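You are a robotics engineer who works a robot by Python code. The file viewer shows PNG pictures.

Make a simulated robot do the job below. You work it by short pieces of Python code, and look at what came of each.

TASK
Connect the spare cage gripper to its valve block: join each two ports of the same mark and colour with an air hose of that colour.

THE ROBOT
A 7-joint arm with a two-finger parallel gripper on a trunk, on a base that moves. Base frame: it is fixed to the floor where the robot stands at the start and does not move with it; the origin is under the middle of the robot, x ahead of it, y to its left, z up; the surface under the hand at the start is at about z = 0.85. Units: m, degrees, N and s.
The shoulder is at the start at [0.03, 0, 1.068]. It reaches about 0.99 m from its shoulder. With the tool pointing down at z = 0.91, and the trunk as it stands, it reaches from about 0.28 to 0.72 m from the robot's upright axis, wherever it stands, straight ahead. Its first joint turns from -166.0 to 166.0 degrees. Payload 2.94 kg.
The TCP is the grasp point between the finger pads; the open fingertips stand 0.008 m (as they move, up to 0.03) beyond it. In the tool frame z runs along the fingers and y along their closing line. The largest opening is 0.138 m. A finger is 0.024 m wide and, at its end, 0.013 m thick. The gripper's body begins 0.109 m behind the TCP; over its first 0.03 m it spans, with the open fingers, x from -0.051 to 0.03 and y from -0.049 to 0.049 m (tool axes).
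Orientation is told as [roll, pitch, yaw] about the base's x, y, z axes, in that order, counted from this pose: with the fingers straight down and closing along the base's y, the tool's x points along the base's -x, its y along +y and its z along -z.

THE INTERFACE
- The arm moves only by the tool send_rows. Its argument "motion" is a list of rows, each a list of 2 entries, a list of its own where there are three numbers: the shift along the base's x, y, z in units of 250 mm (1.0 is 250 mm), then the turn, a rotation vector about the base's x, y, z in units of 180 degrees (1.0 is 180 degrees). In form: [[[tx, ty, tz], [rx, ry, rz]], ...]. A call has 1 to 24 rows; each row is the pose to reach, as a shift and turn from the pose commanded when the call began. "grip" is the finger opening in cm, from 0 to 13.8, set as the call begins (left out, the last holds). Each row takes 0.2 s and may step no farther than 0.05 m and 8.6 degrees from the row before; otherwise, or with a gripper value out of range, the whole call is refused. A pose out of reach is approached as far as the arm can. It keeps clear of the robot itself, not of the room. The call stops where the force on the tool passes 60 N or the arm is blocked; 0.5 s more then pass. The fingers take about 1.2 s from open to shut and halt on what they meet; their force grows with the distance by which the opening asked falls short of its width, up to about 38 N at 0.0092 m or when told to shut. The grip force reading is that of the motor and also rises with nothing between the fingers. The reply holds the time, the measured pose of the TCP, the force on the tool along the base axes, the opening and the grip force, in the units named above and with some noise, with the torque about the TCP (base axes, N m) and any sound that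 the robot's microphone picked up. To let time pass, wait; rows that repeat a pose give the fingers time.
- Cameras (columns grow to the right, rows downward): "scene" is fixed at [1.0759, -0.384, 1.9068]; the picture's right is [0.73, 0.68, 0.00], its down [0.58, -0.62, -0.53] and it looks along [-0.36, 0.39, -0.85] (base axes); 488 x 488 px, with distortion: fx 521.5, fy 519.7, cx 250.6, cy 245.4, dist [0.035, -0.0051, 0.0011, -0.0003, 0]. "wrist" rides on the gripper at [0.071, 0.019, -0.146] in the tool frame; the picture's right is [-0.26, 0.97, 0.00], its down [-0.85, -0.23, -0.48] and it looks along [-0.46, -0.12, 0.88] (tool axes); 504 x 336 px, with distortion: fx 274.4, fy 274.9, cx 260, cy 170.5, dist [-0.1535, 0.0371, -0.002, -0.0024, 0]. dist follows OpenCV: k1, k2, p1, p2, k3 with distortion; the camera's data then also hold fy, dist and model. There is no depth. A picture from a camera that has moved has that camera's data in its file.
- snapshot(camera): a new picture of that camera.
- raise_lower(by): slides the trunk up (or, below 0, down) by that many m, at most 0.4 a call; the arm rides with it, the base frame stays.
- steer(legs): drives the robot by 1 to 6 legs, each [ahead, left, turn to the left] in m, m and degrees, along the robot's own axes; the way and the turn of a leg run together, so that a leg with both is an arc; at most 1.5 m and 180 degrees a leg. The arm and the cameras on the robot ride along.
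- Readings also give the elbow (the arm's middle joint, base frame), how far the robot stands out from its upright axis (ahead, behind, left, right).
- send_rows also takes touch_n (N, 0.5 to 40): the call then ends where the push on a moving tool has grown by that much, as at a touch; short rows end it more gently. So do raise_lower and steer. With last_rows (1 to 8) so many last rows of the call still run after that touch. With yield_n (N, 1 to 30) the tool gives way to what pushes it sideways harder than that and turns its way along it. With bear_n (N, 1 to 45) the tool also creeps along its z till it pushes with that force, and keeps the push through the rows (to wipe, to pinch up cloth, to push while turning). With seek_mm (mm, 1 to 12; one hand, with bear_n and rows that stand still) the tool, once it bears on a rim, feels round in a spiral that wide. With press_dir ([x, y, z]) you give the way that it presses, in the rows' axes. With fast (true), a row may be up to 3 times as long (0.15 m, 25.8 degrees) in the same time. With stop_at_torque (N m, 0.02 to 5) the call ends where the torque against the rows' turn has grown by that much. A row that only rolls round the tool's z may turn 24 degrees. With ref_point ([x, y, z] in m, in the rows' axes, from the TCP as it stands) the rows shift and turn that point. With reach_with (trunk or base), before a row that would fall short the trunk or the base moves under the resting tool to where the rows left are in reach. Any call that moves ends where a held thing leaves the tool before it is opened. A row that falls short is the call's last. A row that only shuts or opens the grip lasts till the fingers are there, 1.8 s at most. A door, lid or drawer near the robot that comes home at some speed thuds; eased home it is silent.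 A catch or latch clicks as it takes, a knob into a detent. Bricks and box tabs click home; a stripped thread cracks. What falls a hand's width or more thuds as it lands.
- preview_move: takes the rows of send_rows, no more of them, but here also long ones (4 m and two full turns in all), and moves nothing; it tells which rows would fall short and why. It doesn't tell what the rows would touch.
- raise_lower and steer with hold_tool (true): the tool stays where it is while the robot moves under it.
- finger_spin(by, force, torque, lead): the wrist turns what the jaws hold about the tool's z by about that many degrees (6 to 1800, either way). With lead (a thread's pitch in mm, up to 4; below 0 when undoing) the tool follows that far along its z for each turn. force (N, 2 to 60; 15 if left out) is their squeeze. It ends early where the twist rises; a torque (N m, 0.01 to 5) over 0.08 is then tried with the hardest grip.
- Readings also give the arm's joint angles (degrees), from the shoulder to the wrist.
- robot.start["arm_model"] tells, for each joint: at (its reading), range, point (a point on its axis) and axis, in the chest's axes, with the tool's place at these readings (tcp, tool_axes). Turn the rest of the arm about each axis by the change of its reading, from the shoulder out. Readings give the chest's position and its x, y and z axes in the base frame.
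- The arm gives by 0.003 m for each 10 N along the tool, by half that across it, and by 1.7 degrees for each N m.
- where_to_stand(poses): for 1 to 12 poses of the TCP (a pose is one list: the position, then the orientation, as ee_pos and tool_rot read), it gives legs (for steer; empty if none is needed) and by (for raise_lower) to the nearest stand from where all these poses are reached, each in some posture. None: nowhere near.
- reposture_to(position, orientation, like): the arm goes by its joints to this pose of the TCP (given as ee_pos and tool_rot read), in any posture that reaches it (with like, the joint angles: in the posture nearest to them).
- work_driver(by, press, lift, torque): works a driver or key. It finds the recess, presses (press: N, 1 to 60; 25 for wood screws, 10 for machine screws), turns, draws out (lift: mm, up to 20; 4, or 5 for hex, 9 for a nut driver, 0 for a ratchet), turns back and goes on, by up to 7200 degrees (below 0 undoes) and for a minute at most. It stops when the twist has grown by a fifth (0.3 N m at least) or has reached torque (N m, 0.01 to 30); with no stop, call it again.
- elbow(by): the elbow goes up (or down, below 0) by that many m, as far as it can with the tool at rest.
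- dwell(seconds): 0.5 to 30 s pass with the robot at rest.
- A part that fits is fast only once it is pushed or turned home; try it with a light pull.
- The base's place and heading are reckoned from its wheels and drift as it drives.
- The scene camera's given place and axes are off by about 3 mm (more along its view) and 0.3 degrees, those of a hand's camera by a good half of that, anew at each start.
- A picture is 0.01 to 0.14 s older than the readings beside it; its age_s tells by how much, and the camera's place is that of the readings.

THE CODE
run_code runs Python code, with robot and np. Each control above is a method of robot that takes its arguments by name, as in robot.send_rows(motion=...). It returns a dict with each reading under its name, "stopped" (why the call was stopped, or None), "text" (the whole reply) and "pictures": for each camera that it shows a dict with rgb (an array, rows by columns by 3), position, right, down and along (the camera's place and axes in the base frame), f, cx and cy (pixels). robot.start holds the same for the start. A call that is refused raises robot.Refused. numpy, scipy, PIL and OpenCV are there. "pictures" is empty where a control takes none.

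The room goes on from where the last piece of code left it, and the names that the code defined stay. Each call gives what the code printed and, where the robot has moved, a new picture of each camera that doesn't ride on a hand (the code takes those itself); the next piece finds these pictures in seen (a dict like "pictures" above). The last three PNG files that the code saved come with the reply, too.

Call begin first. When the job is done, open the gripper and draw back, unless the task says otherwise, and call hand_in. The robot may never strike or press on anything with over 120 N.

Request:
begin()

```text
The code runs in /workdir/runs/start0.
time: 0.0
ee_pos: [0.4349, -0.1022, 1.3225]
tool_rot: [-0.1, -0.3, 0.0]
force: [-0.1, 0.2, -0.7]
torque: [-0.04, 0.01, -0.01]
opening: 0.138
finger_force: 0.1
joint angles: [14.1, 13.0, 0.0, 51.5, 0.0, 115.2, -14.1]
elbow: [0.1399, -0.0278, 1.4125]
trunk travel left (down, up): [-0.289, 0.165]
robot x, y, heading: [-0.0025, -0.0015, 0.1]
stands out: [0.485, 0.283, 0.283, 0.283]
chest position: [-0.0004, 0.0002, 1.0685]
chest axes: [[1.0, 0.0, 0.0], [0.0, 1.0, 0.0], [0.0, 0.0, 1.0]]
at 0 s; pictures: scene
```

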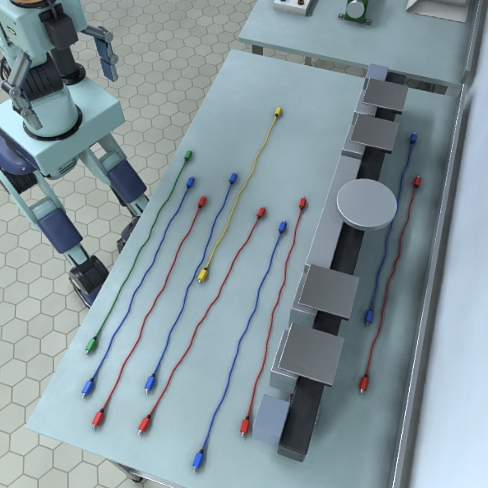

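```python
from PIL import Image
import cv2
print({k:v for k,v in robot.start.items() if k!='pictures'})
r=robot.snapshot(camera='wrist')
print(r['text'])
p=r['pictures']['wrist']
print({k:v for k,v in p.items() if k!='rgb'})
Image.fromarray(p['rgb']).resize((1008,672),Image.LANCZOS).save('w.png')
s=robot.snapshot(camera='scene')['pictures']['scene']
print({k:v for k,v in s.items() if k!='rgb'})
Image.fromarray(s['rgb']).resize((1464,1464),Image.LANCZOS).save('s.png')
```

```text
{'stopped': None, 'text': 'time: 0.0\nee_pos: [0.4349, -0.1022, 1.3225]\ntool_rot: [-0.1, -0.3, 0.0]\nforce: [-0.1, 0.2, -0.7]\ntorque: [-0.04, 0.01, -0.01]\nopening: 0.138\nfinger_force: 0.1\njoint angles: [14.1, 13.0, 0.0, 51.5, 0.0, 115.2, -14.1]\nelbow: [0.1399, -0.0278, 1.4125]\ntrunk travel left (down, up): [-0.289, 0.165]\nrobot x, y, heading: [-0.0025, -0.0015, 0.1]\nstands out: [0.485, 0.283, 0.283, 0.283]\nchest position: [-0.0004, 0.0002, 1.0685]\nchest axes: [[1.0, 0.0, 0.0], [0.0, 1.0, 0.0], [0.0, 0.0, 1.0]]', 'time': 0.0, 'ee_pos': [0.4349, -0.1022, 1.3225], 'tool_rot': [-0.1, -0.3, 0.0], 'force': [-0.1, 0.2, -0.7], 'torque': [-0.04, 0.01, -0.01], 'opening': 0.138, 'finger_force': 0.1, 'joint angles': [14.1, 13.0, 0.0, 51.5, 0.0, 115.2, -14.1], 'elbow': [0.1399, -0.0278, 1.4125], 'trunk travel left (down, up)': [-0.289, 0.165], 'robot x, y, heading': [-0.0025, -0.0015, 0.1], 'stands out': [0.485, 0.283, 0.283, 0.283], 'chest position': [-0.0004, 0.0002, 1.0685], 'chest axes': [[1.0, 0.0, 0.0], [0.0, 1.0, 0.0], [0.0, 0.0, 1.0]], 'arm_model': {'at': [14.07, 13.05, -0.01, 51.52, 0.0, 115.16, -14.08], 'range': [[-164.0, 164.0], [-84.0, 118.0], [-147.0, 147.0], [2.0, 147.0], [-164.0, 164.0], [-115.0, 115.0], [-172.0, 172.0]], 'point': [[0.03, 0.0, -0.14], [0.03, 0.0, 0.0], [0.0537, -0.0059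, 0.1052], [0.1412, -0.0279, 0.343], [0.225, -0.0489, 0.422], [0.4335, -0.1012, 0.5242], [0.4338, -0.1013, 0.4542]], 'axis': [[0.0, 0.0, -1.0], [0.2431, 0.97, 0.0], [0.219, -0.0549, 0.9742], [0.2433, 0.97, 0.0], [0.8759, -0.2197, 0.4295], [0.2433, 0.9699, -0.0001], [0.0046, -0.0013, -1.0]], 'slides': [False, False, False, False, False, False, False], 'tcp': [0.4348, -0.1015, 0.2522], 'tool_axes': [[-1.0, 0.0, -0.0046], [0.0, 1.0, -0.0013], [0.0046, -0.0013, -1.0]]}}
taken
{'position': array([ 0.3631, -0.0833,  1.4657]), 'right': array([ 2.616e-01,  9.652e-01, -4.000e-04]), 'down': array([ 0.8464, -0.2292,  0.4808]), 'along': array([ 0.464 , -0.1261, -0.8768]), 'f': 274.4, 'cx': 260.0, 'cy': 170.5, 'fy': 274.9, 'dist': array([-0.1535,  0.0371, -0.002 , -0.0024,  0.    ]), 'model': 'radial', 'age_s': 0.052}
{'position': array([ 1.0759, -0.384 ,  1.9068]), 'right': array([0.7332, 0.6801, 0.    ]), 'down': array([ 0.5778, -0.623 , -0.5273]), 'along': array([-0.3586,  0.3866, -0.8497]), 'f': 521.5, 'cx': 250.6, 'cy': 245.4, 'fy': 519.7, 'dist': array([ 0.035 , -0.0051,  0.0011, -0.0003,  0.    ]), 'model': 'radial', 'age_s': 0.024}
at 0 s; pictures: w.png, s.png
```

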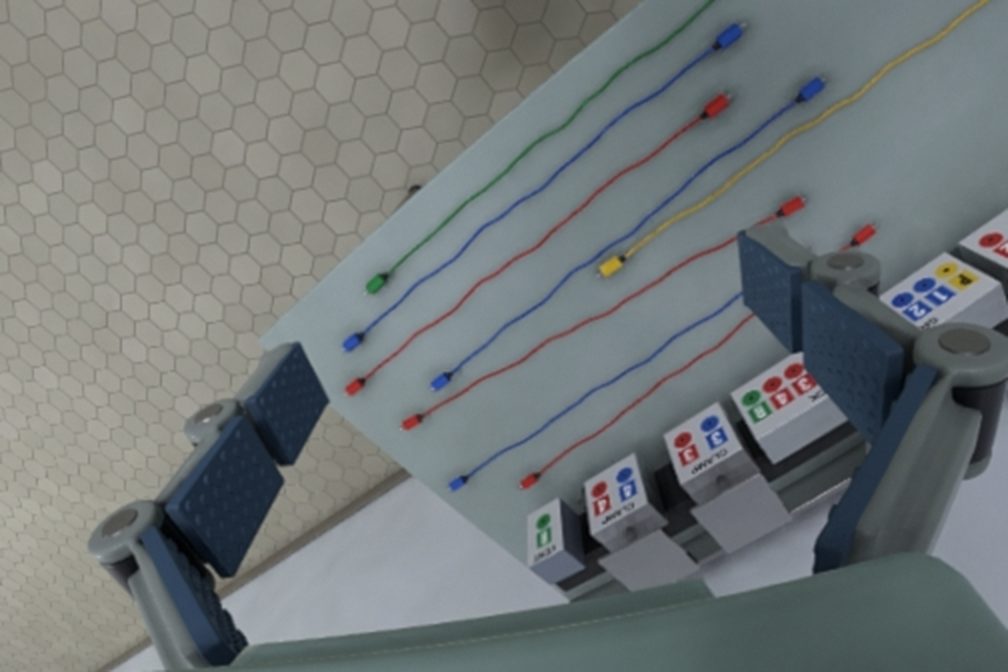

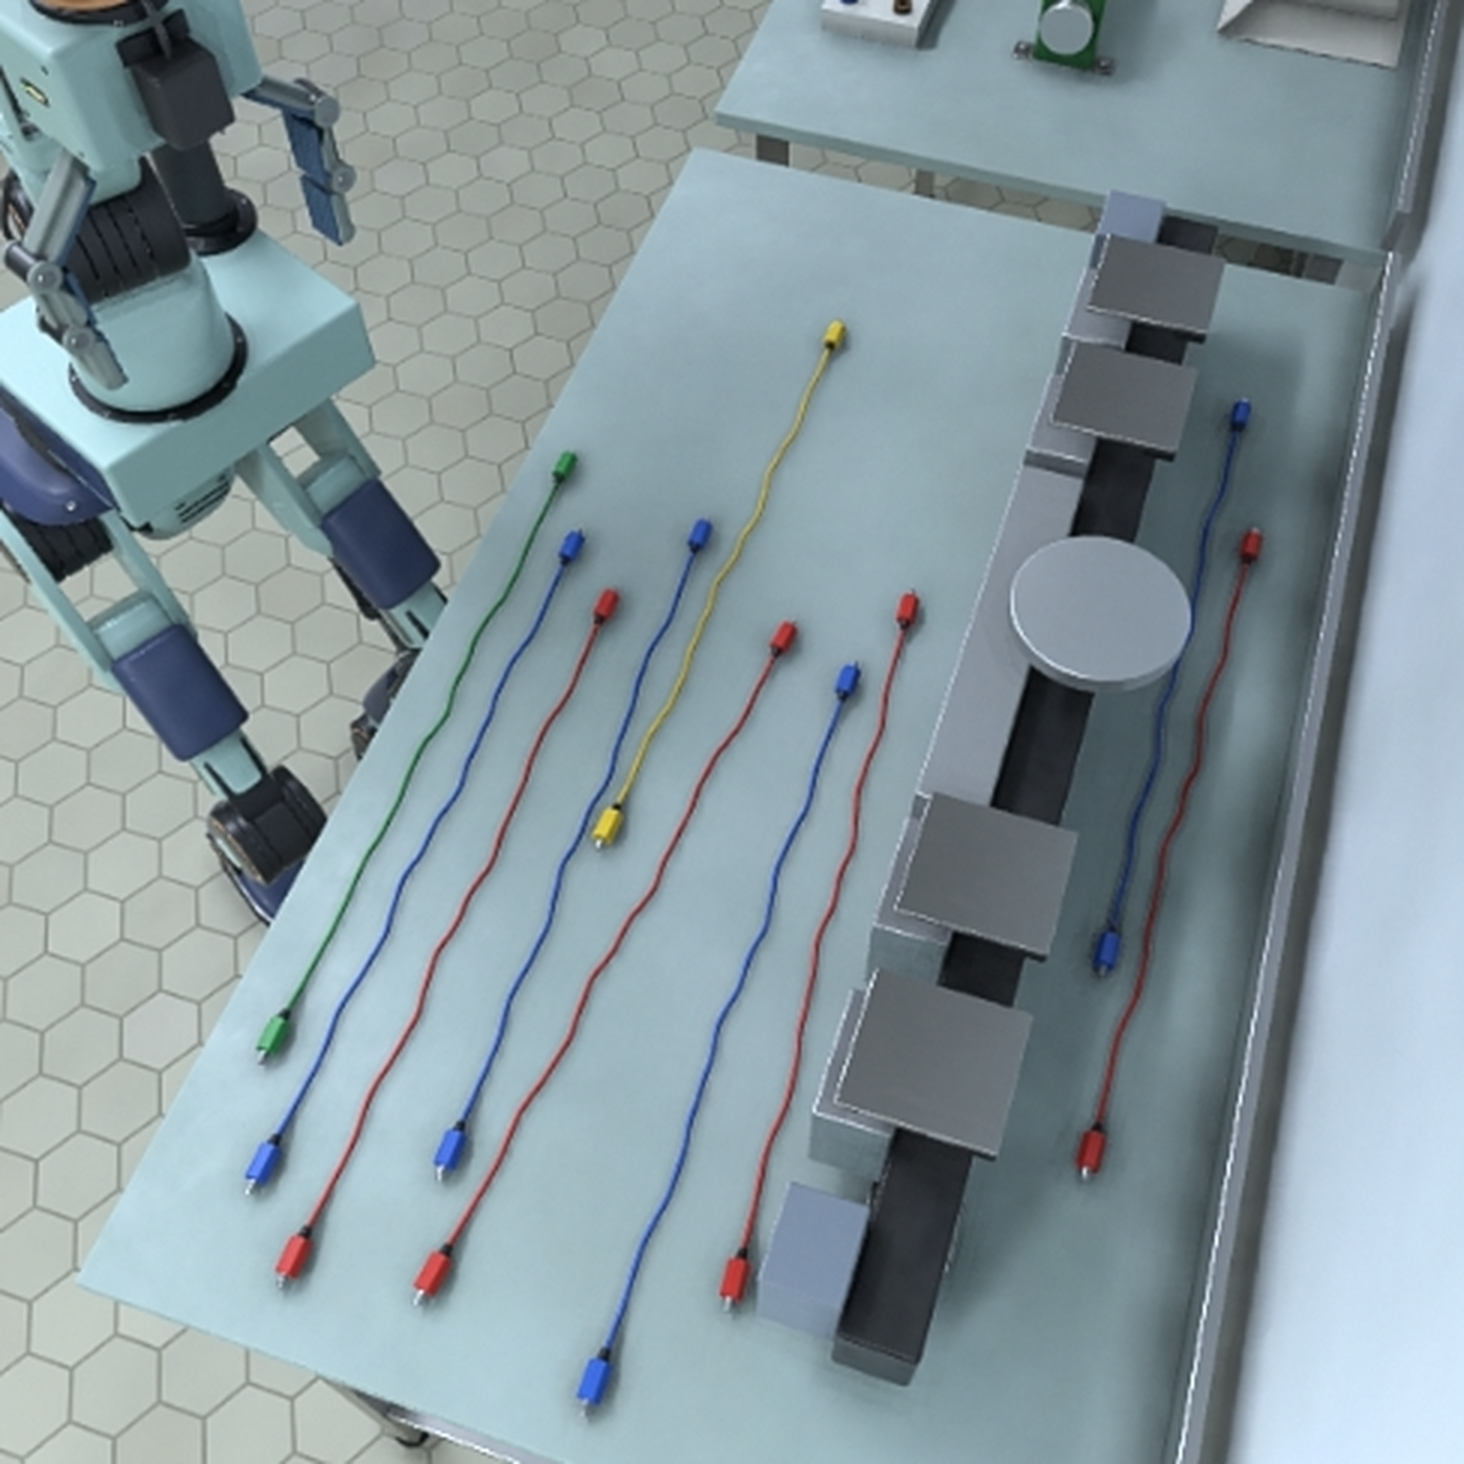

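```python
from scipy.spatial.transform import Rotation as Rot
import time, pickle
def camK(p): return np.array([[p['f'],0,p['cx']],[0,p['fy'],p['cy']],[0,0,1.]])
def camR(p):
    R=np.array([p['right'],p['down'],p['along']],float)
    u,s,vt=np.linalg.svd(R); return u@vt
def proj(p,X):
    X=np.atleast_2d(np.array(X,float))
    Xc=(X-p['position'])@camR(p).T
    x=Xc[:,0]/Xc[:,2]; y=Xc[:,1]/Xc[:,2]
    k1,k2,p1,p2,k3=p['dist']; r2=x*x+y*y
    f=1+k1*r2+k2*r2**2+k3*r2**3
    xd=x*f+2*p1*x*y+p2*(r2+2*x*x); yd=y*f+p1*(r2+2*y*y)+2*p2*x*y
    out=np.stack([p['f']*xd+p['cx'],p['fy']*yd+p['cy']],1)
    out[(Xc[:,2]<=0)|(r2>3)]=-1000
    return out
def ray(p,uv):
    uv=np.array(uv,float).reshape(-1,1,2)
    n=cv2.undistortPointsIter(uv,camK(p),np.array(p['dist']),None,None,(3,100,1e-10)).reshape(-1,2)
    d=np.c_[n,np.ones(len(n))]@camR(p)
    return d/np.linalg.norm(d,axis=1)[:,None]
def onz(p,uv,z):
    d=ray(p,uv); t=(z-p['position'][2])/d[:,2]
    return p['position']+d*t[:,None]
def onplane(p,uv,P,n):
    d=ray(p,uv); t=((np.array(P)-p['position'])@n)/(d@n)
    return p['position']+d*t[:,None]
def ortho(p,O,U,V,w,h,res):
    uu,vv=np.meshgrid(np.arange(int(w/res))*res,np.arange(int(h/res))*res)
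    X=np.array(O)+uu[...,None]*np.array(U)+vv[...,None]*np.array(V)
    m=proj(p,X.reshape(-1,3)).reshape(*uu.shape,2).astype(np.float32)
    return cv2.remap(p['rgb'],m[...,0],m[...,1],cv2.INTER_CUBIC)
def topmap(p,x0=0.0,x1=1.2,y0=-0.7,y1=0.7,z=0.855,res=0.001,grid=0.1):
    im=ortho(p,[x1,y1,z],[0,-1,0],[-1,0,0],y1-y0,x1-x0,res).copy()
    for x in np.arange(np.ceil(x0/grid)*grid,x1,grid):
        r_=int(round((x1-x)/res)); cv2.line(im,(0,r_),(12,r_),(255,255,0),1); cv2.putText(im,'%.2f'%x,(14,r_+4),0,0.45,(255,255,0),1)
        for y in np.arange(np.ceil(y0/grid)*grid,y1,grid):
            c=int(round((y1-y)/res)); cv2.drawMarker(im,(c,r_),(0,0,0),0,6,1)
    for y in np.arange(np.ceil(y0/grid)*grid,y1,grid):
        c=int(round((y1-y)/res)); cv2.putText(im,'%.2f'%y,(c-16,14),0,0.45,(255,255,0),1)
    return im
def save(im,name,sc=1):
    I=Image.fromarray(im)
    if sc!=1: I=I.resize((int(I.width*sc),int(I.height*sc)),Image.BICUBIC)
    I.save(name)
s0=s; w0=p
save(topmap(s0,x0=-0.1),'a.png'); save(topmap(w0,x0=-0.1),'b.png')
```

```text
at 0 s; pictures: a.png, b.png
```

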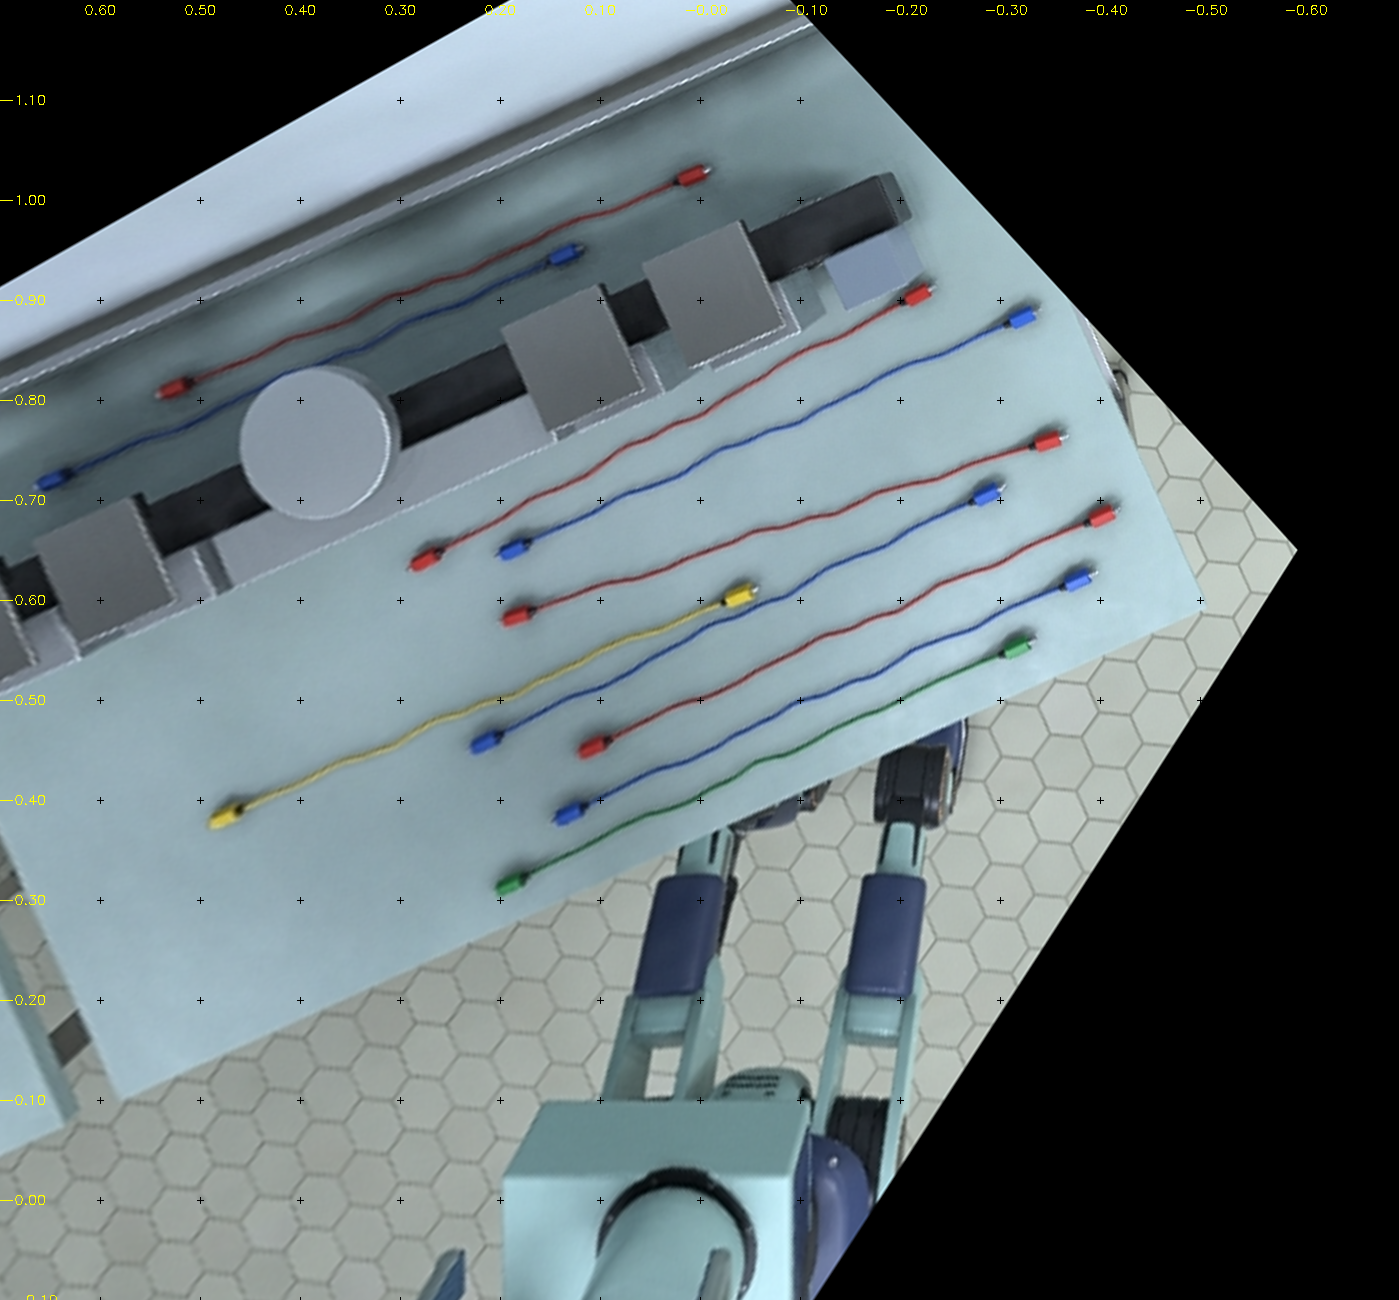

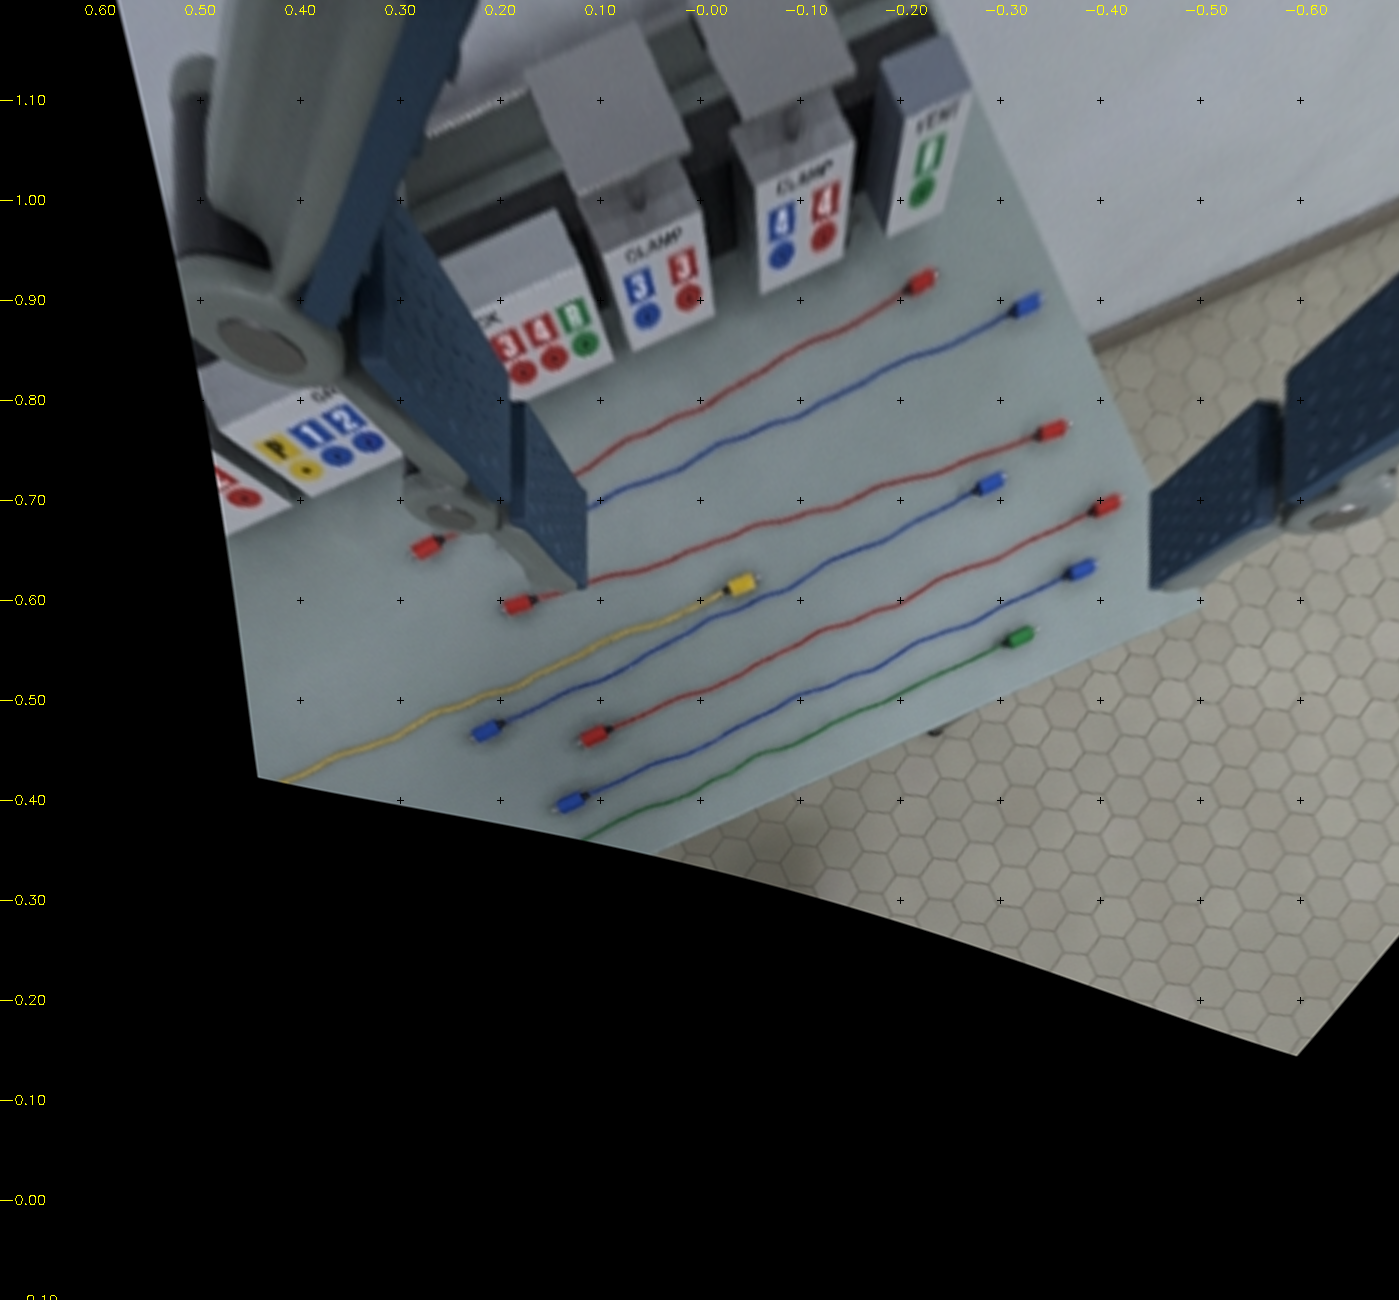

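```python
R0=np.diag([-1.,1,-1])
def rpy2R(rpy): return Rot.from_euler('xyz',rpy,degrees=True).as_matrix()@R0
def R2rpy(R): return Rot.from_matrix(R@R0.T).as_euler('xyz',degrees=True)
class S: pass
st=S(); st.r=robot.start; st.p=np.array(robot.start['ee_pos']); st.R=rpy2R(robot.start['tool_rot'])
def upd(r,sync=False):
    st.r=r; st.mp=np.array(r['ee_pos']); st.mR=rpy2R(r['tool_rot'])
    if sync: st.p=st.mp.copy(); st.R=st.mR.copy()
    return r
upd(robot.start,True)
def rows_to(p,R,step=0.04,astep=7.5,n=None,p0=None,Rs=None):
    p0=st.p if p0 is None else p0; Rs=st.R if Rs is None else Rs
    d=np.array(p)-p0; rv=Rot.from_matrix(R@Rs.T).as_rotvec(degrees=True)
    if n is None: n=int(max(1,np.ceil(np.linalg.norm(d)/step),np.ceil(np.linalg.norm(rv)/astep)))
    return [[list(map(float,d*(i/n)/0.25)),list(map(float,rv*(i/n)/180))] for i in range(1,n+1)]
def short(r):
    return 't=%.1f p=%s rpy=%s F=%s open=%.4f ff=%.1f q=%s stop=%s'%(r['time'],r['ee_pos'],r['tool_rot'],r['force'],r['opening'],r['finger_force'],r['joint angles'],r['stopped'])
def move(p=None,R=None,step=0.04,astep=7.5,verbose=True,**kw):
    p=st.p.copy() if p is None else np.array(p,float); R=st.R.copy() if R is None else R
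    while True:
        rows=rows_to(p,R,step,astep); part=rows[:24]
        r=robot.send_rows(motion=part,**kw); upd(r)
        st.p=st.p+np.array(part[-1][0])*0.25; st.R=Rot.from_rotvec(np.array(part[-1][1])*180,degrees=True).as_matrix()@st.R
        if r['stopped'] or np.linalg.norm(st.p-st.mp)>0.012:
            print('!!',r['text']); upd(r,True); break
        if len(rows)<=24: break
    if verbose: print(short(r))
    return r
TH=np.radians(24.5)
A=np.array([np.cos(TH),np.sin(TH),0]); B=np.array([-np.sin(TH),np.cos(TH),0]); Z=np.array([0,0,1.])
def W(a,b,z): return a*A+b*B+z*Z
def T(p): p=np.array(p); return np.stack([p@A,p@B,p@Z],-1)
def snap(c='wrist'): return robot.snapshot(camera=c)['pictures'][c]
print(T([0.65,0.45,0.85]),T([0.97,-0.2,0.85]),T([0.59,-0.5,0.85]),T([0.1,0.58,0.85]))
Rv=rpy2R([0,-25,24.5])
print(Rv[:,2])
print(robot.preview_move(motion=rows_to(W(0.58,-0.3,1.15),Rv,n=3))['text'])
```

```text
[0.77808679 0.13993196 0.85      ] [ 0.79972378 -0.5842447   0.85      ] [ 0.32953053 -0.69964965  0.85      ] [0.33151821 0.48630821 0.85      ]
[ 0.38456625  0.17525694 -0.90630779]
every row is in reach
at 0 s; pictures: scene
```

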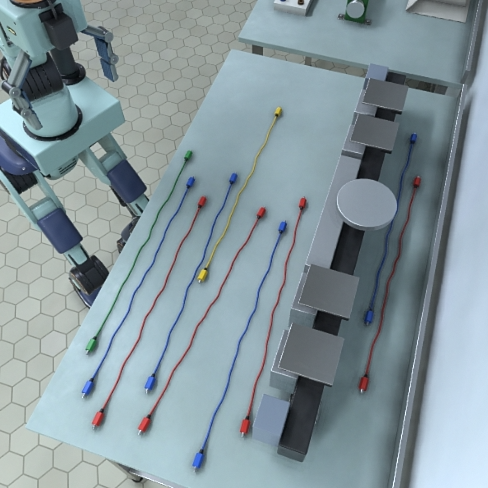

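```python
views=[]
for b,yaw in [(-0.40,24.5),(-0.13,24.5),(0.15,24.5)]:
    move(W(0.60,b,1.05),rpy2R([0,-20,yaw]))
    robot.dwell(seconds=0.5)
    views.append(snap())
for i,v in enumerate(views): save(v['rgb'][::-1,::-1].copy(),'v%d.png'%i,2)
```

```text
t=2.5 p=[0.7102, -0.1132, 1.0465] rpy=[0.0, -19.8, 24.6] F=[0.3, 0.0, 0.2] open=0.1380 ff=0.1 q=[17.6, 41.9, 6.6, 55.6, 8.3, 67.2, -40.1] stop=None
t=4.9 p=[0.5997, 0.1318, 1.0471] rpy=[-0.2, -19.9, 24.5] F=[0.2, -0.6, 0.4] open=0.1380 ff=0.1 q=[-4.8, 20.0, 8.0, 90.9, 1.7, 49.7, -13.5] stop=None
t=7.2 p=[0.4828, 0.3854, 1.049] rpy=[-0.2, -20.0, 24.3] F=[0.8, -1.0, 1.5] open=0.1380 ff=0.1 q=[-35.5, 22.2, 10.5, 87.7, -13.8, 52.5, 26.9] stop=None
at 8 s; pictures: scene, v0.png, v1.png, v2.png
```

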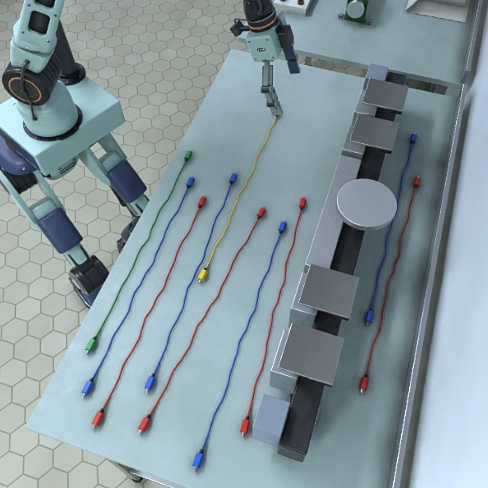

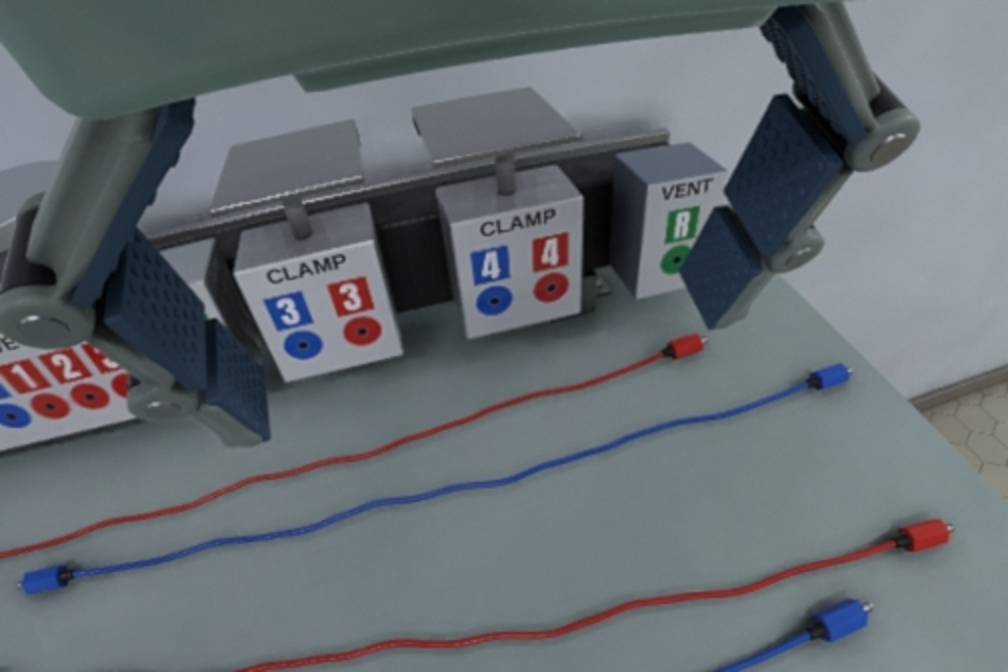

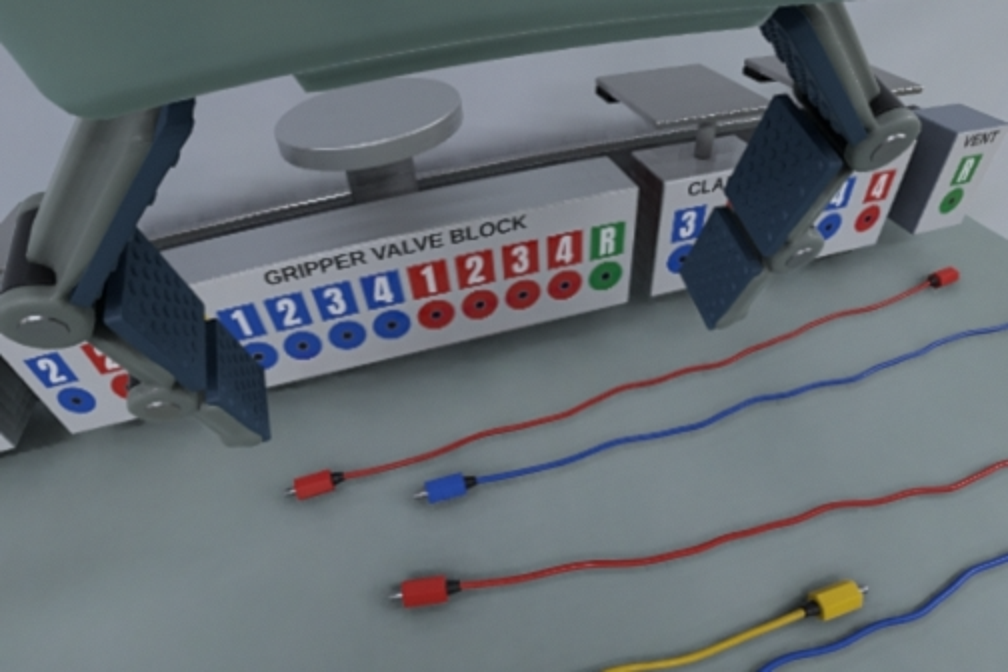

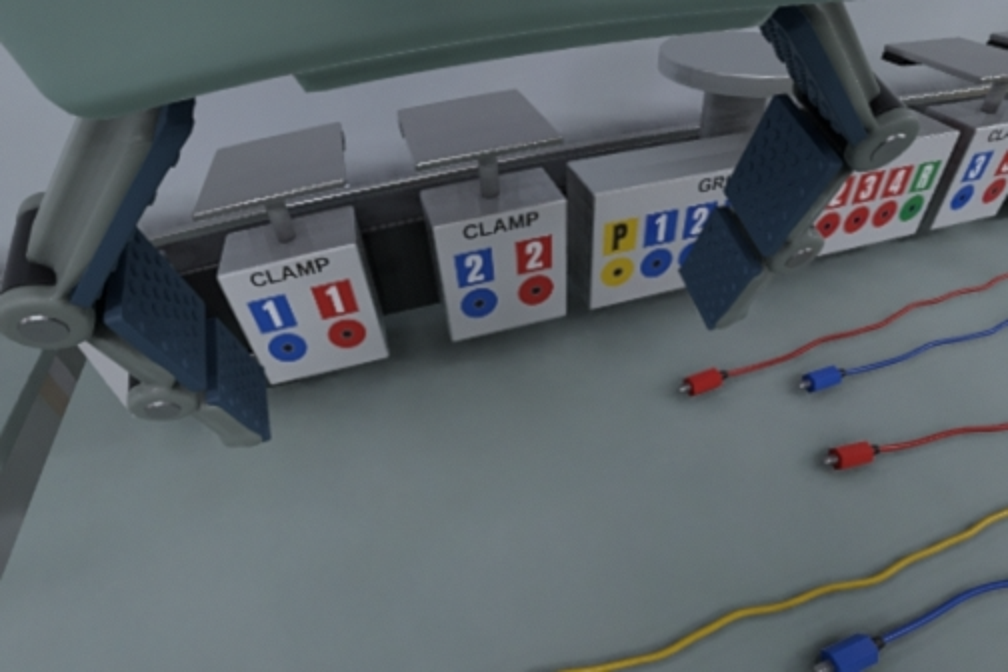

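```python
def vsnap():
    r=upd(robot.dwell(seconds=0.5))
    r2=robot.snapshot(camera='wrist'); v=r2['pictures']['wrist']; v['tp']=st.mp.copy(); v['tR']=st.mR.copy(); return v
def faceimg(v,a=0.76,b0=0.40,b1=-0.62,z1=1.08,z0=0.84,res=0.0008):
    return ortho(v,W(a,b0,z1),-B,-Z,b0-b1,z1-z0,res)
for b,yaw in [(0.27,24.5),(0.0,24.5),(-0.2,24.5),(-0.47,24.5)]:
    move(W(0.64,b,0.97),rpy2R([0,-35,yaw]))
    views.append(vsnap())
    print(st.p-st.mp, st.r['chest position'])
im=np.vstack([np.hstack([views[3]['rgb'][::-1,::-1],views[4]['rgb'][::-1,::-1]]),np.hstack([views[5]['rgb'][::-1,::-1],views[6]['rgb'][::-1,::-1]])])
save(im,'a.png',1.5)
```

```text
t=8.9 p=[0.4704, 0.5134, 0.9692] rpy=[0.0, -34.7, 24.3] F=[0.7, -0.6, -0.3] open=0.1380 ff=0.0 q=[-56.7, 33.2, -0.6, 89.3, -34.0, 31.8, 57.1] stop=None
[-0.00019196 -0.00210678  0.001     ] [-0.0004, 0.0002, 1.0685]
t=11.2 p=[0.5835, 0.2675, 0.9666] rpy=[0.2, -34.8, 24.5] F=[-0.5, 0.0, -0.5] open=0.1380 ff=0.0 q=[-14.6, 22.7, 13.8, 107.6, -20.7, 16.4, 19.4] stop=None
[-0.00112479 -0.00189632  0.0034    ] [-0.0004, 0.0002, 1.0685]
t=13.1 p=[0.6646, 0.083, 0.9682] rpy=[0.2, -34.8, 24.3] F=[0.5, 0.5, 0.0] open=0.1380 ff=0.0 q=[25.2, 31.4, 36.1, 99.6, -13.0, 21.7, -12.3] stop=None
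[ 8.13861892e-04 -8.85788753e-05  2.10000000e-03] [-0.0004, 0.0002, 1.0682]
t=15.4 p=[0.7774, -0.1613, 0.9675] rpy=[0.3, -34.5, 24.4] F=[-0.9, 0.6, -1.0] open=0.1380 ff=0.1 q=[38.5, 57.3, 40.9, 55.6, -12.1, 48.6, -40.0] stop=None
[-0.00011896 -0.00077812  0.0022    ] [-0.0004, 0.0002, 1.0682]
at 16 s; pictures: scene, a.png
```

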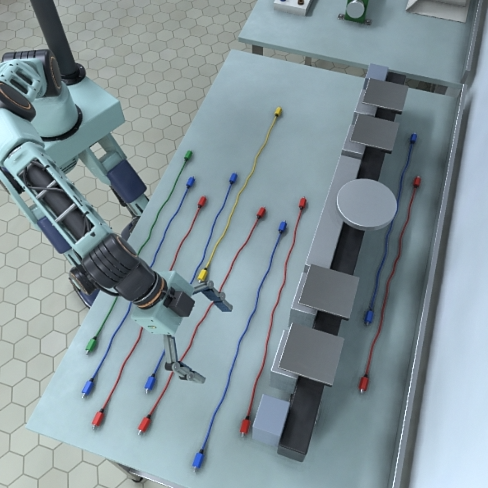

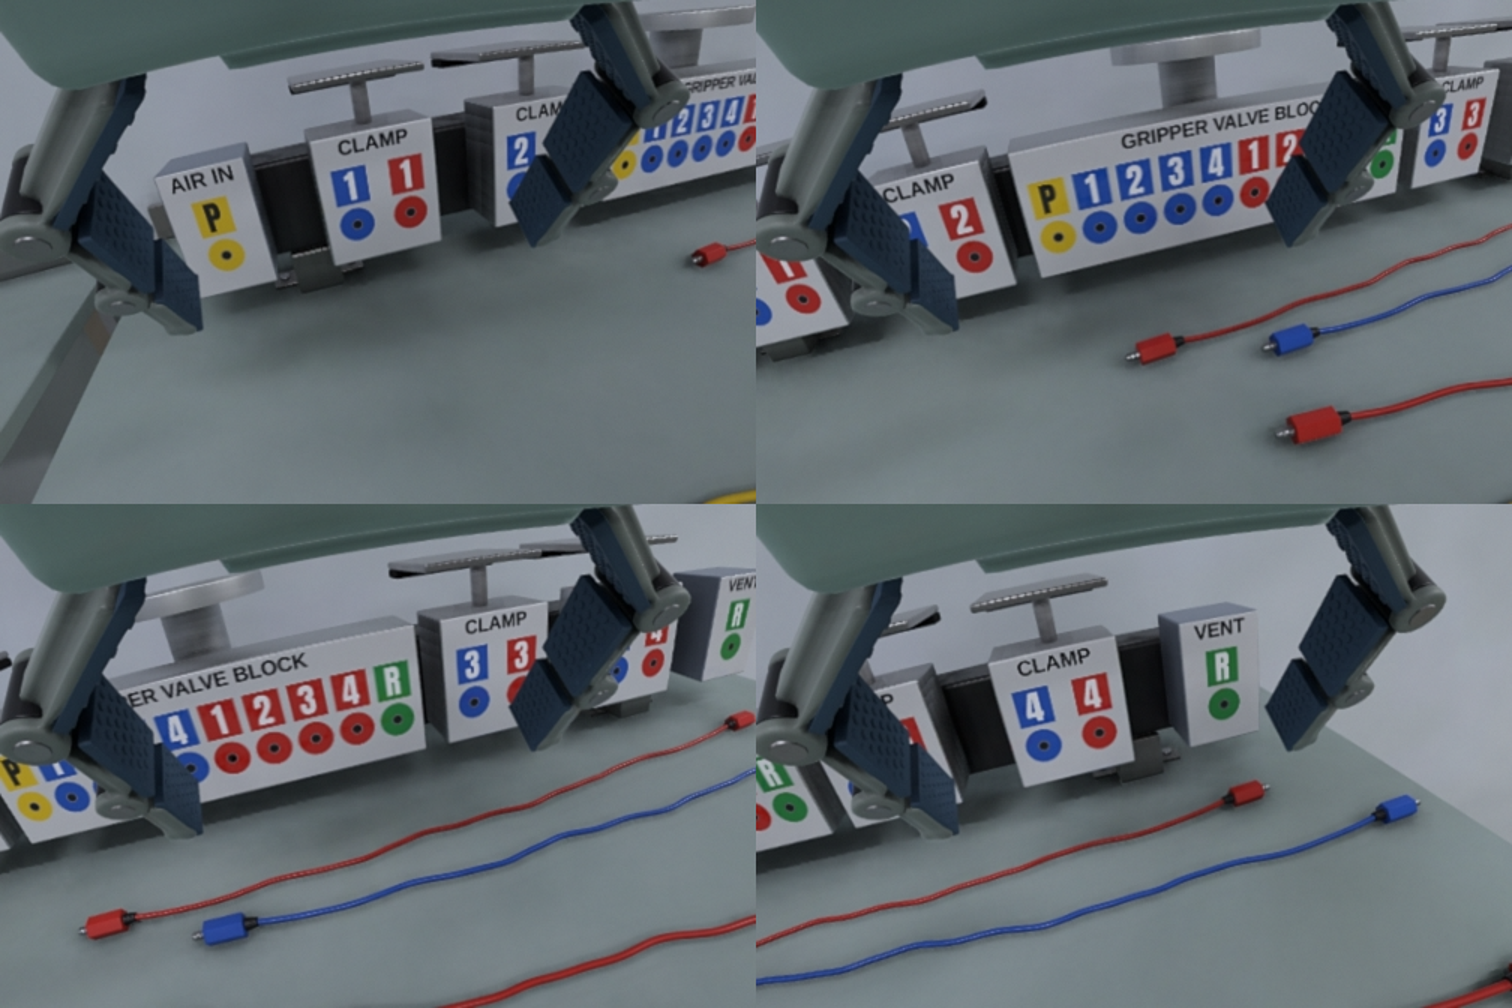

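```python
def unf(x,y,sc,ox=0,oy=0): return (503-((x-ox+0.5)/sc-0.5),335-((y-oy+0.5)/sc-0.5))
def tri(obs):
    M=np.zeros((3,3)); v=np.zeros(3)
    for p,uv in obs:
        d=ray(p,uv)[0]; Pm=np.eye(3)-np.outer(d,d); M+=Pm; v+=Pm@p['position']
    X=np.linalg.solve(M,v)
    return X,[float(np.round(np.linalg.norm(proj(p,X)[0]-uv),2)) for p,uv in obs]
for n,obs in dict(C1b=[(views[3],unf(357,224,1.5)),(views[2],unf(287,348,2))],
  vP=[(views[3],unf(624,164,1.5)),(views[2],unf(617,272,2)),(views[4],unf(1058,237,1.5,756)),(views[5],unf(35,806,1.5,0,504))],
  vR=[(views[1],unf(605,276,2)),(views[5],unf(397,719,1.5,0,504)),(views[6],unf(790,807,1.5,756,504))],
  C4r=[(views[0],unf(551,287,2)),(views[5],unf(653,663,1.5,0,504)),(views[6],unf(1099,732,1.5,756,504))],
  R=[(views[1],unf(951,201,2)),(views[5],unf(731,646,1.5,0,504)),(views[6],unf(1224,704,1.5,756,504))]).items():
    X,e=tri(obs); print(n,T(X).round(4),e)
```

```text
C1b [0.7703 0.2563 0.9242] [0.05, 0.05]
vP [0.7661 0.0257 0.9264] [0.56, 0.55, 0.47, 0.65]
vR [ 0.7646 -0.2442  0.9268] [0.62, 0.93, 0.36]
C4r [ 0.7608 -0.4744  0.9275] [0.62, 0.23, 0.63]
R [ 0.7615 -0.5685  0.9271] [1.03, 1.4, 0.78]
at 16 s; pictures: none, as the robot has not moved
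```

```python
from scipy import ndimage as ndi
from scipy.optimize import least_squares
ports0={'Pa':0.347,'C1b':0.256,'C1r':0.216,'C2b':0.126,'C2r':0.086,'C3b':-0.304,'C3r':-0.344,'C4b':-0.434,'C4r':-0.474,'Rv':-0.566}
for i,n in enumerate(['vP','vb1','vb2','vb3','vb4','vr1','vr2','vr3','vr4','vR']): ports0[n]=0.026-0.03*i
def aface(b): return 0.7665+b*0.0105
portsW={n:W(aface(b),b,0.926) for n,b in ports0.items()}
def colmask(im,c):
    im=im.astype(float); r,g,b=im[...,0],im[...,1],im[...,2]; s=r+g+b+20
    if c=='r': return (r-np.maximum(g,b))/s
    if c=='b': return (b-np.maximum(r,g)*0.5-np.minimum(r,g)*0.5)/s
    if c=='g': return (g-np.maximum(r,b))/s*1.5
    if c=='y': return (np.minimum(r,g)-b)/s
def pcol(n): return 'y' if 'P' in n else 'g' if 'R' in n else 'b' if 'b' in n else 'r'
def patch(v,X,h=0.022,res=0.00025):
    return ortho(v,X+B*h+Z*h,-B,-Z,2*h,2*h,res)
rowsim=[]
for v in views:
    rowsim.append(np.hstack([cv2.resize(patch(v,portsW[n]),(70,70),interpolation=cv2.INTER_AREA) for n in sorted(ports0,key=lambda n:-ports0[n])]))
save(np.vstack(rowsim),'a.png')
```

```text
at 16 s; pictures: a.png
```

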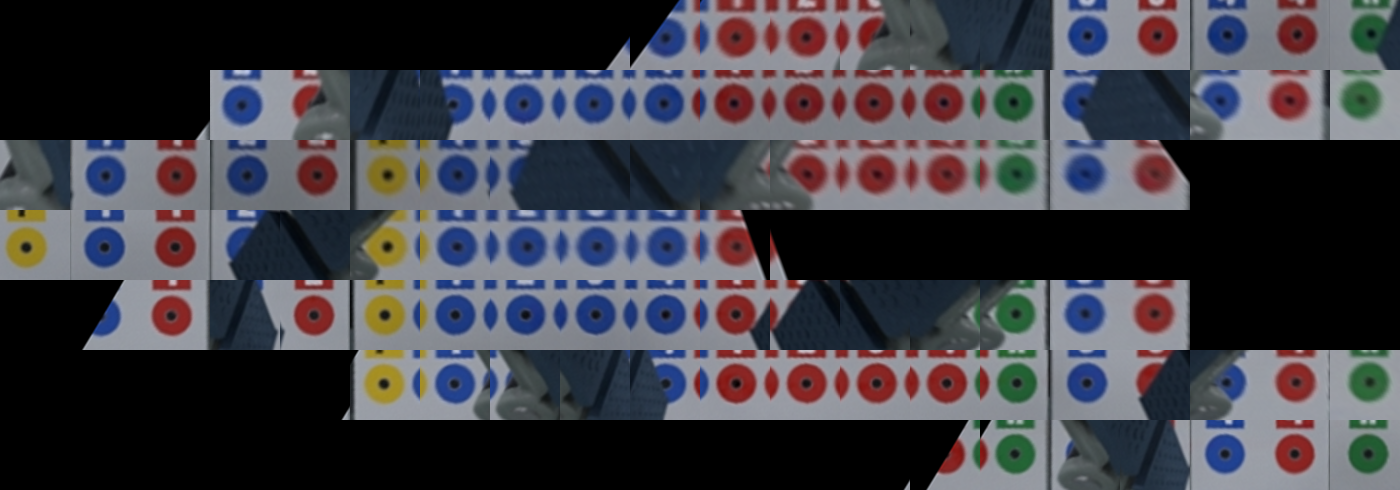

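```python
def findport(v,X,c,h=0.02,res=0.00025):
    uv=proj(v,[X+B*h+Z*h,X-B*h-Z*h,X+B*h-Z*h,X-B*h+Z*h])
    if uv.min()<2 or uv[:,0].max()>501 or uv[:,1].max()>333: return None
    im=patch(v,X,h,res); m=colmask(im,c).astype(np.float32); n=m.shape[0]
    c0=np.array([h/res,h/res]); ang=np.linspace(0,2*np.pi,48,endpoint=False); rr=np.arange(0.008,0.0150,0.000125)/res
    for it in range(4):
        xs=c0[0]+np.cos(ang)[:,None]*rr; ys=c0[1]+np.sin(ang)[:,None]*rr
        pr=ndi.map_coordinates(m,[ys,xs],order=1,mode='nearest')
        g=-np.gradient(ndi.gaussian_filter1d(pr,3,axis=1),axis=1)
        k=g.argmax(1); re=rr[k]; ok=(g.max(1)>0.4*np.median(g.max(1)))&(k>1)&(k<len(rr)-2)
        if ok.sum()<20: return None
        P=np.c_[c0[0]+np.cos(ang)*re,c0[1]+np.sin(ang)*re][ok]
        f=least_squares(lambda x:np.linalg.norm(P-x[:2],axis=1)-x[2],[*c0,0.0125/res],loss='soft_l1',f_scale=1.0)
        c0=f.x[:2]
    inl=(np.abs(f.fun)<2.5).sum()
    Xn=X+B*(h-c0[0]*res)+Z*(h-c0[1]*res)
    return proj(v,Xn)[0],f.x[2]*res,inl,Xn
obs=[]
for i,v in enumerate(views):
    for n in portsW:
        o=findport(v,portsW[n],pcol(n))
        if o and o[2]>=40 and 0.0115<o[1]<0.0135: obs.append((i,n,o[0],o[1]))
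print(len(obs), np.median([o[3] for o in obs]))
names=sorted(ports0,key=lambda n:-ports0[n])
print({n:sum(o[1]==n for o in obs) for n in names})
# camera nominal in the tool frame
for v in views[3:]:
    print((v['tR'].T@(v['position']-v['tp'])).round(4))
def corr(v,x):
    Rc=camR(v); w=dict(v); w['position']=v['position']+Rc.T@x[:3]; R2=Rot.from_rotvec(x[3:6]).as_matrix()@Rc
    w['right'],w['down'],w['along']=R2; return w
def resid(x):
    cam=x[:6]; a0,k,z0,kz=x[6:10]; bs=dict(zip(names,x[10:30])); dv=x[30:].reshape(-1,6)
    out=[]
    vs=[corr(v,cam+dv[i]) for i,v in enumerate(views)]
    for i,n,uv,_ in obs: out+=list((proj(vs[i],W(a0+k*bs[n],bs[n],z0+kz*bs[n]))[0]-uv)/0.2)
    out+=list(cam[:3]/0.0015)+list(cam[3:]/0.003)+list((dv[:,:3]/0.0005).ravel())+list((dv[:,3:]/0.0015).ravel())+[kz/0.0005]
    return np.array(out)
x0=np.r_[np.zeros(6),0.7665,0.0105,0.926,0,[ports0[n] for n in names],np.zeros(6*len(views))]
f=least_squares(resid,x0,x_scale=0.001)
print(f.x[:10].round(4),np.sqrt(np.mean(f.fun[:2*len(obs)]**2))*0.2)
print(dict(zip(names,f.x[10:30].round(4)))); print(f.x[30:].reshape(-1,6).round(4))
```

```text
24 0.011730162636117179
{'Pa': 1, 'C1b': 2, 'C1r': 2, 'C2b': 1, 'C2r': 1, 'vP': 1, 'vb1': 3, 'vb2': 1, 'vb3': 1, 'vb4': 1, 'vr1': 2, 'vr2': 1, 'vr3': 1, 'vr4': 1, 'vR': 1, 'C3b': 1, 'C3r': 0, 'C4b': 1, 'C4r': 1, 'Rv': 1}
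[ 0.0721  0.0197 -0.1447]
[ 0.071   0.0195 -0.1469]
[ 0.0703  0.0192 -0.1459]
[ 0.0714  0.0193 -0.1455]
[ 0.000e+00 -2.000e-04  4.000e-04 -7.000e-04  1.000e-04  9.000e-04
  7.659e-01  4.900e-03  9.258e-01 -0.000e+00] 0.03291918078536922
{'Pa': np.float64(0.3515), 'C1b': np.float64(0.2563), 'C1r': np.float64(0.2162), 'C2b': np.float64(0.1257), 'C2r': np.float64(0.086), 'vP': np.float64(0.0259), 'vb1': np.float64(-0.0044), 'vb2': np.float64(-0.0343), 'vb3': np.float64(-0.0644), 'vb4': np.float64(-0.0945), 'vr1': np.float64(-0.1248), 'vr2': np.float64(-0.155), 'vr3': np.float64(-0.1851), 'vr4': np.float64(-0.2153), 'vR': np.float64(-0.2454), 'C3b': np.float64(-0.3057), 'C3r': np.float64(1.3407), 'C4b': np.float64(-0.4338), 'C4r': np.float64(-0.474), 'Rv': np.float64(-0.5688)}
[[-0.     -0.     -0.     -0.      0.      0.    ]
 [-0.      0.      0.      0.      0.     -0.    ]
 [ 0.0003 -0.0003 -0.0001 -0.0009 -0.0011  0.0002]
 [-0.0001  0.0004 -0.      0.001   0.0003  0.0002]
 [-0.0001 -0.      0.0002 -0.0001  0.0006 -0.0007]
 [-0.0001 -0.0003  0.     -0.0009  0.0003  0.    ]
 [ 0.      0.0002 -0.      0.0006 -0.0001  0.0006]]
at 16 s; pictures: none, as the robot has not moved
```

```python
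np.set_printoptions(precision=4,suppress=True,linewidth=160)
portsW['Pa']=W(0.768,0.351,0.926)
obs=[]
for i,v in enumerate(views):
    for n in portsW:
        o=findport(v,portsW[n],pcol(n))
        if o and o[2]>=40 and 0.0105<o[1]<0.0135: obs.append((i,n,o[0],o[1]))
print(len(obs),{n:sum(o[1]==n for o in obs) for n in names})
f=least_squares(resid,x0,x_scale=0.001)
print(f.x[:10].round(4),np.sqrt(np.mean(f.fun[:2*len(obs)]**2))*0.2)
print({n:round(float(b),4) for n,b in zip(names,f.x[10:30])}); print(f.x[30:].reshape(-1,6).round(4))
fit1=f.x.copy()
portsW={n:W(f.x[6]+f.x[7]*b,b,f.x[8]) for n,b in zip(names,f.x[10:30])}
# look at a plug closely (red, at x=.585,y=.185)
pv=[]
move(W(0.60,-0.075,0.93),rpy2R([0,-10,24.5]),grip=6)
pv.append(vsnap())
move(W(0.61,-0.075,0.90),rpy2R([0,-35,24.5]))
pv.append(vsnap())
move(W(0.61,-0.075,0.92),rpy2R([0,0,24.5+60]),grip=1.5)
pv.append(vsnap())
for i,v in enumerate(pv): save(v['rgb'][::-1,::-1].copy(),'v%d.png'%i,2)
```

```text
49 {'Pa': 1, 'C1b': 2, 'C1r': 3, 'C2b': 2, 'C2r': 2, 'vP': 1, 'vb1': 4, 'vb2': 3, 'vb3': 3, 'vb4': 3, 'vr1': 3, 'vr2': 3, 'vr3': 2, 'vr4': 2, 'vR': 3, 'C3b': 3, 'C3r': 2, 'C4b': 2, 'C4r': 3, 'Rv': 2}
[-0.0002 -0.0009  0.0002 -0.0014  0.0005 -0.      0.7649  0.0063  0.9253 -0.    ] 0.04818289957822835
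{'Pa': 0.3513, 'C1b': 0.2562, 'C1r': 0.2159, 'C2b': 0.1257, 'C2r': 0.0859, 'vP': 0.0258, 'vb1': -0.0044, 'vb2': -0.0343, 'vb3': -0.0644, 'vb4': -0.0944, 'vr1': -0.1245, 'vr2': -0.1546, 'vr3': -0.1846, 'vr4': -0.2145, 'vR': -0.2446, 'C3b': -0.3046, 'C3r': -0.3445, 'C4b': -0.4344, 'C4r': -0.4745, 'Rv': -0.5691}
[[ 0.0005  0.0003 -0.0001  0.0009 -0.002  -0.0006]
 [-0.0005 -0.0002 -0.0002 -0.0008  0.0018 -0.0006]
 [ 0.0003 -0.0003 -0.0001 -0.0009 -0.0011  0.0004]
 [-0.0001  0.0005 -0.0001  0.0014  0.0006  0.0004]
 [-0.0001 -0.      0.0002 -0.0001  0.0007 -0.0005]
 [ 0.0002 -0.0004  0.0004 -0.0012 -0.0006  0.0004]
 [-0.0003  0.0001 -0.0001  0.0004  0.0008  0.0006]]
t=18.3 p=[0.577, 0.1802, 0.9266] rpy=[-0.1, -9.9, 24.5] F=[0.4, -0.4, 0.5] open=0.0598 ff=0.1 q=[2.8, 34.3, 29.0, 91.5, -20.3, 49.3, 8.1] stop=None
t=20.1 p=[0.5863, 0.185, 0.8995] rpy=[0.2, -35.0, 24.4] F=[-0.6, -0.5, -0.3] open=0.0598 ff=0.0 q=[-1.8, 27.0, 17.0, 115.8, -28.6, 3.9, 18.2] stop=None
t=22.9 p=[0.5856, 0.1845, 0.9169] rpy=[0.1, -0.1, 84.6] F=[-0.4, -0.3, 0.6] open=0.0154 ff=0.1 q=[9.0, 48.9, 47.2, 76.9, -36.2, 69.5, -43.9] stop=None
at 23 s; pictures: scene, v0.png, v1.png, v2.png
```

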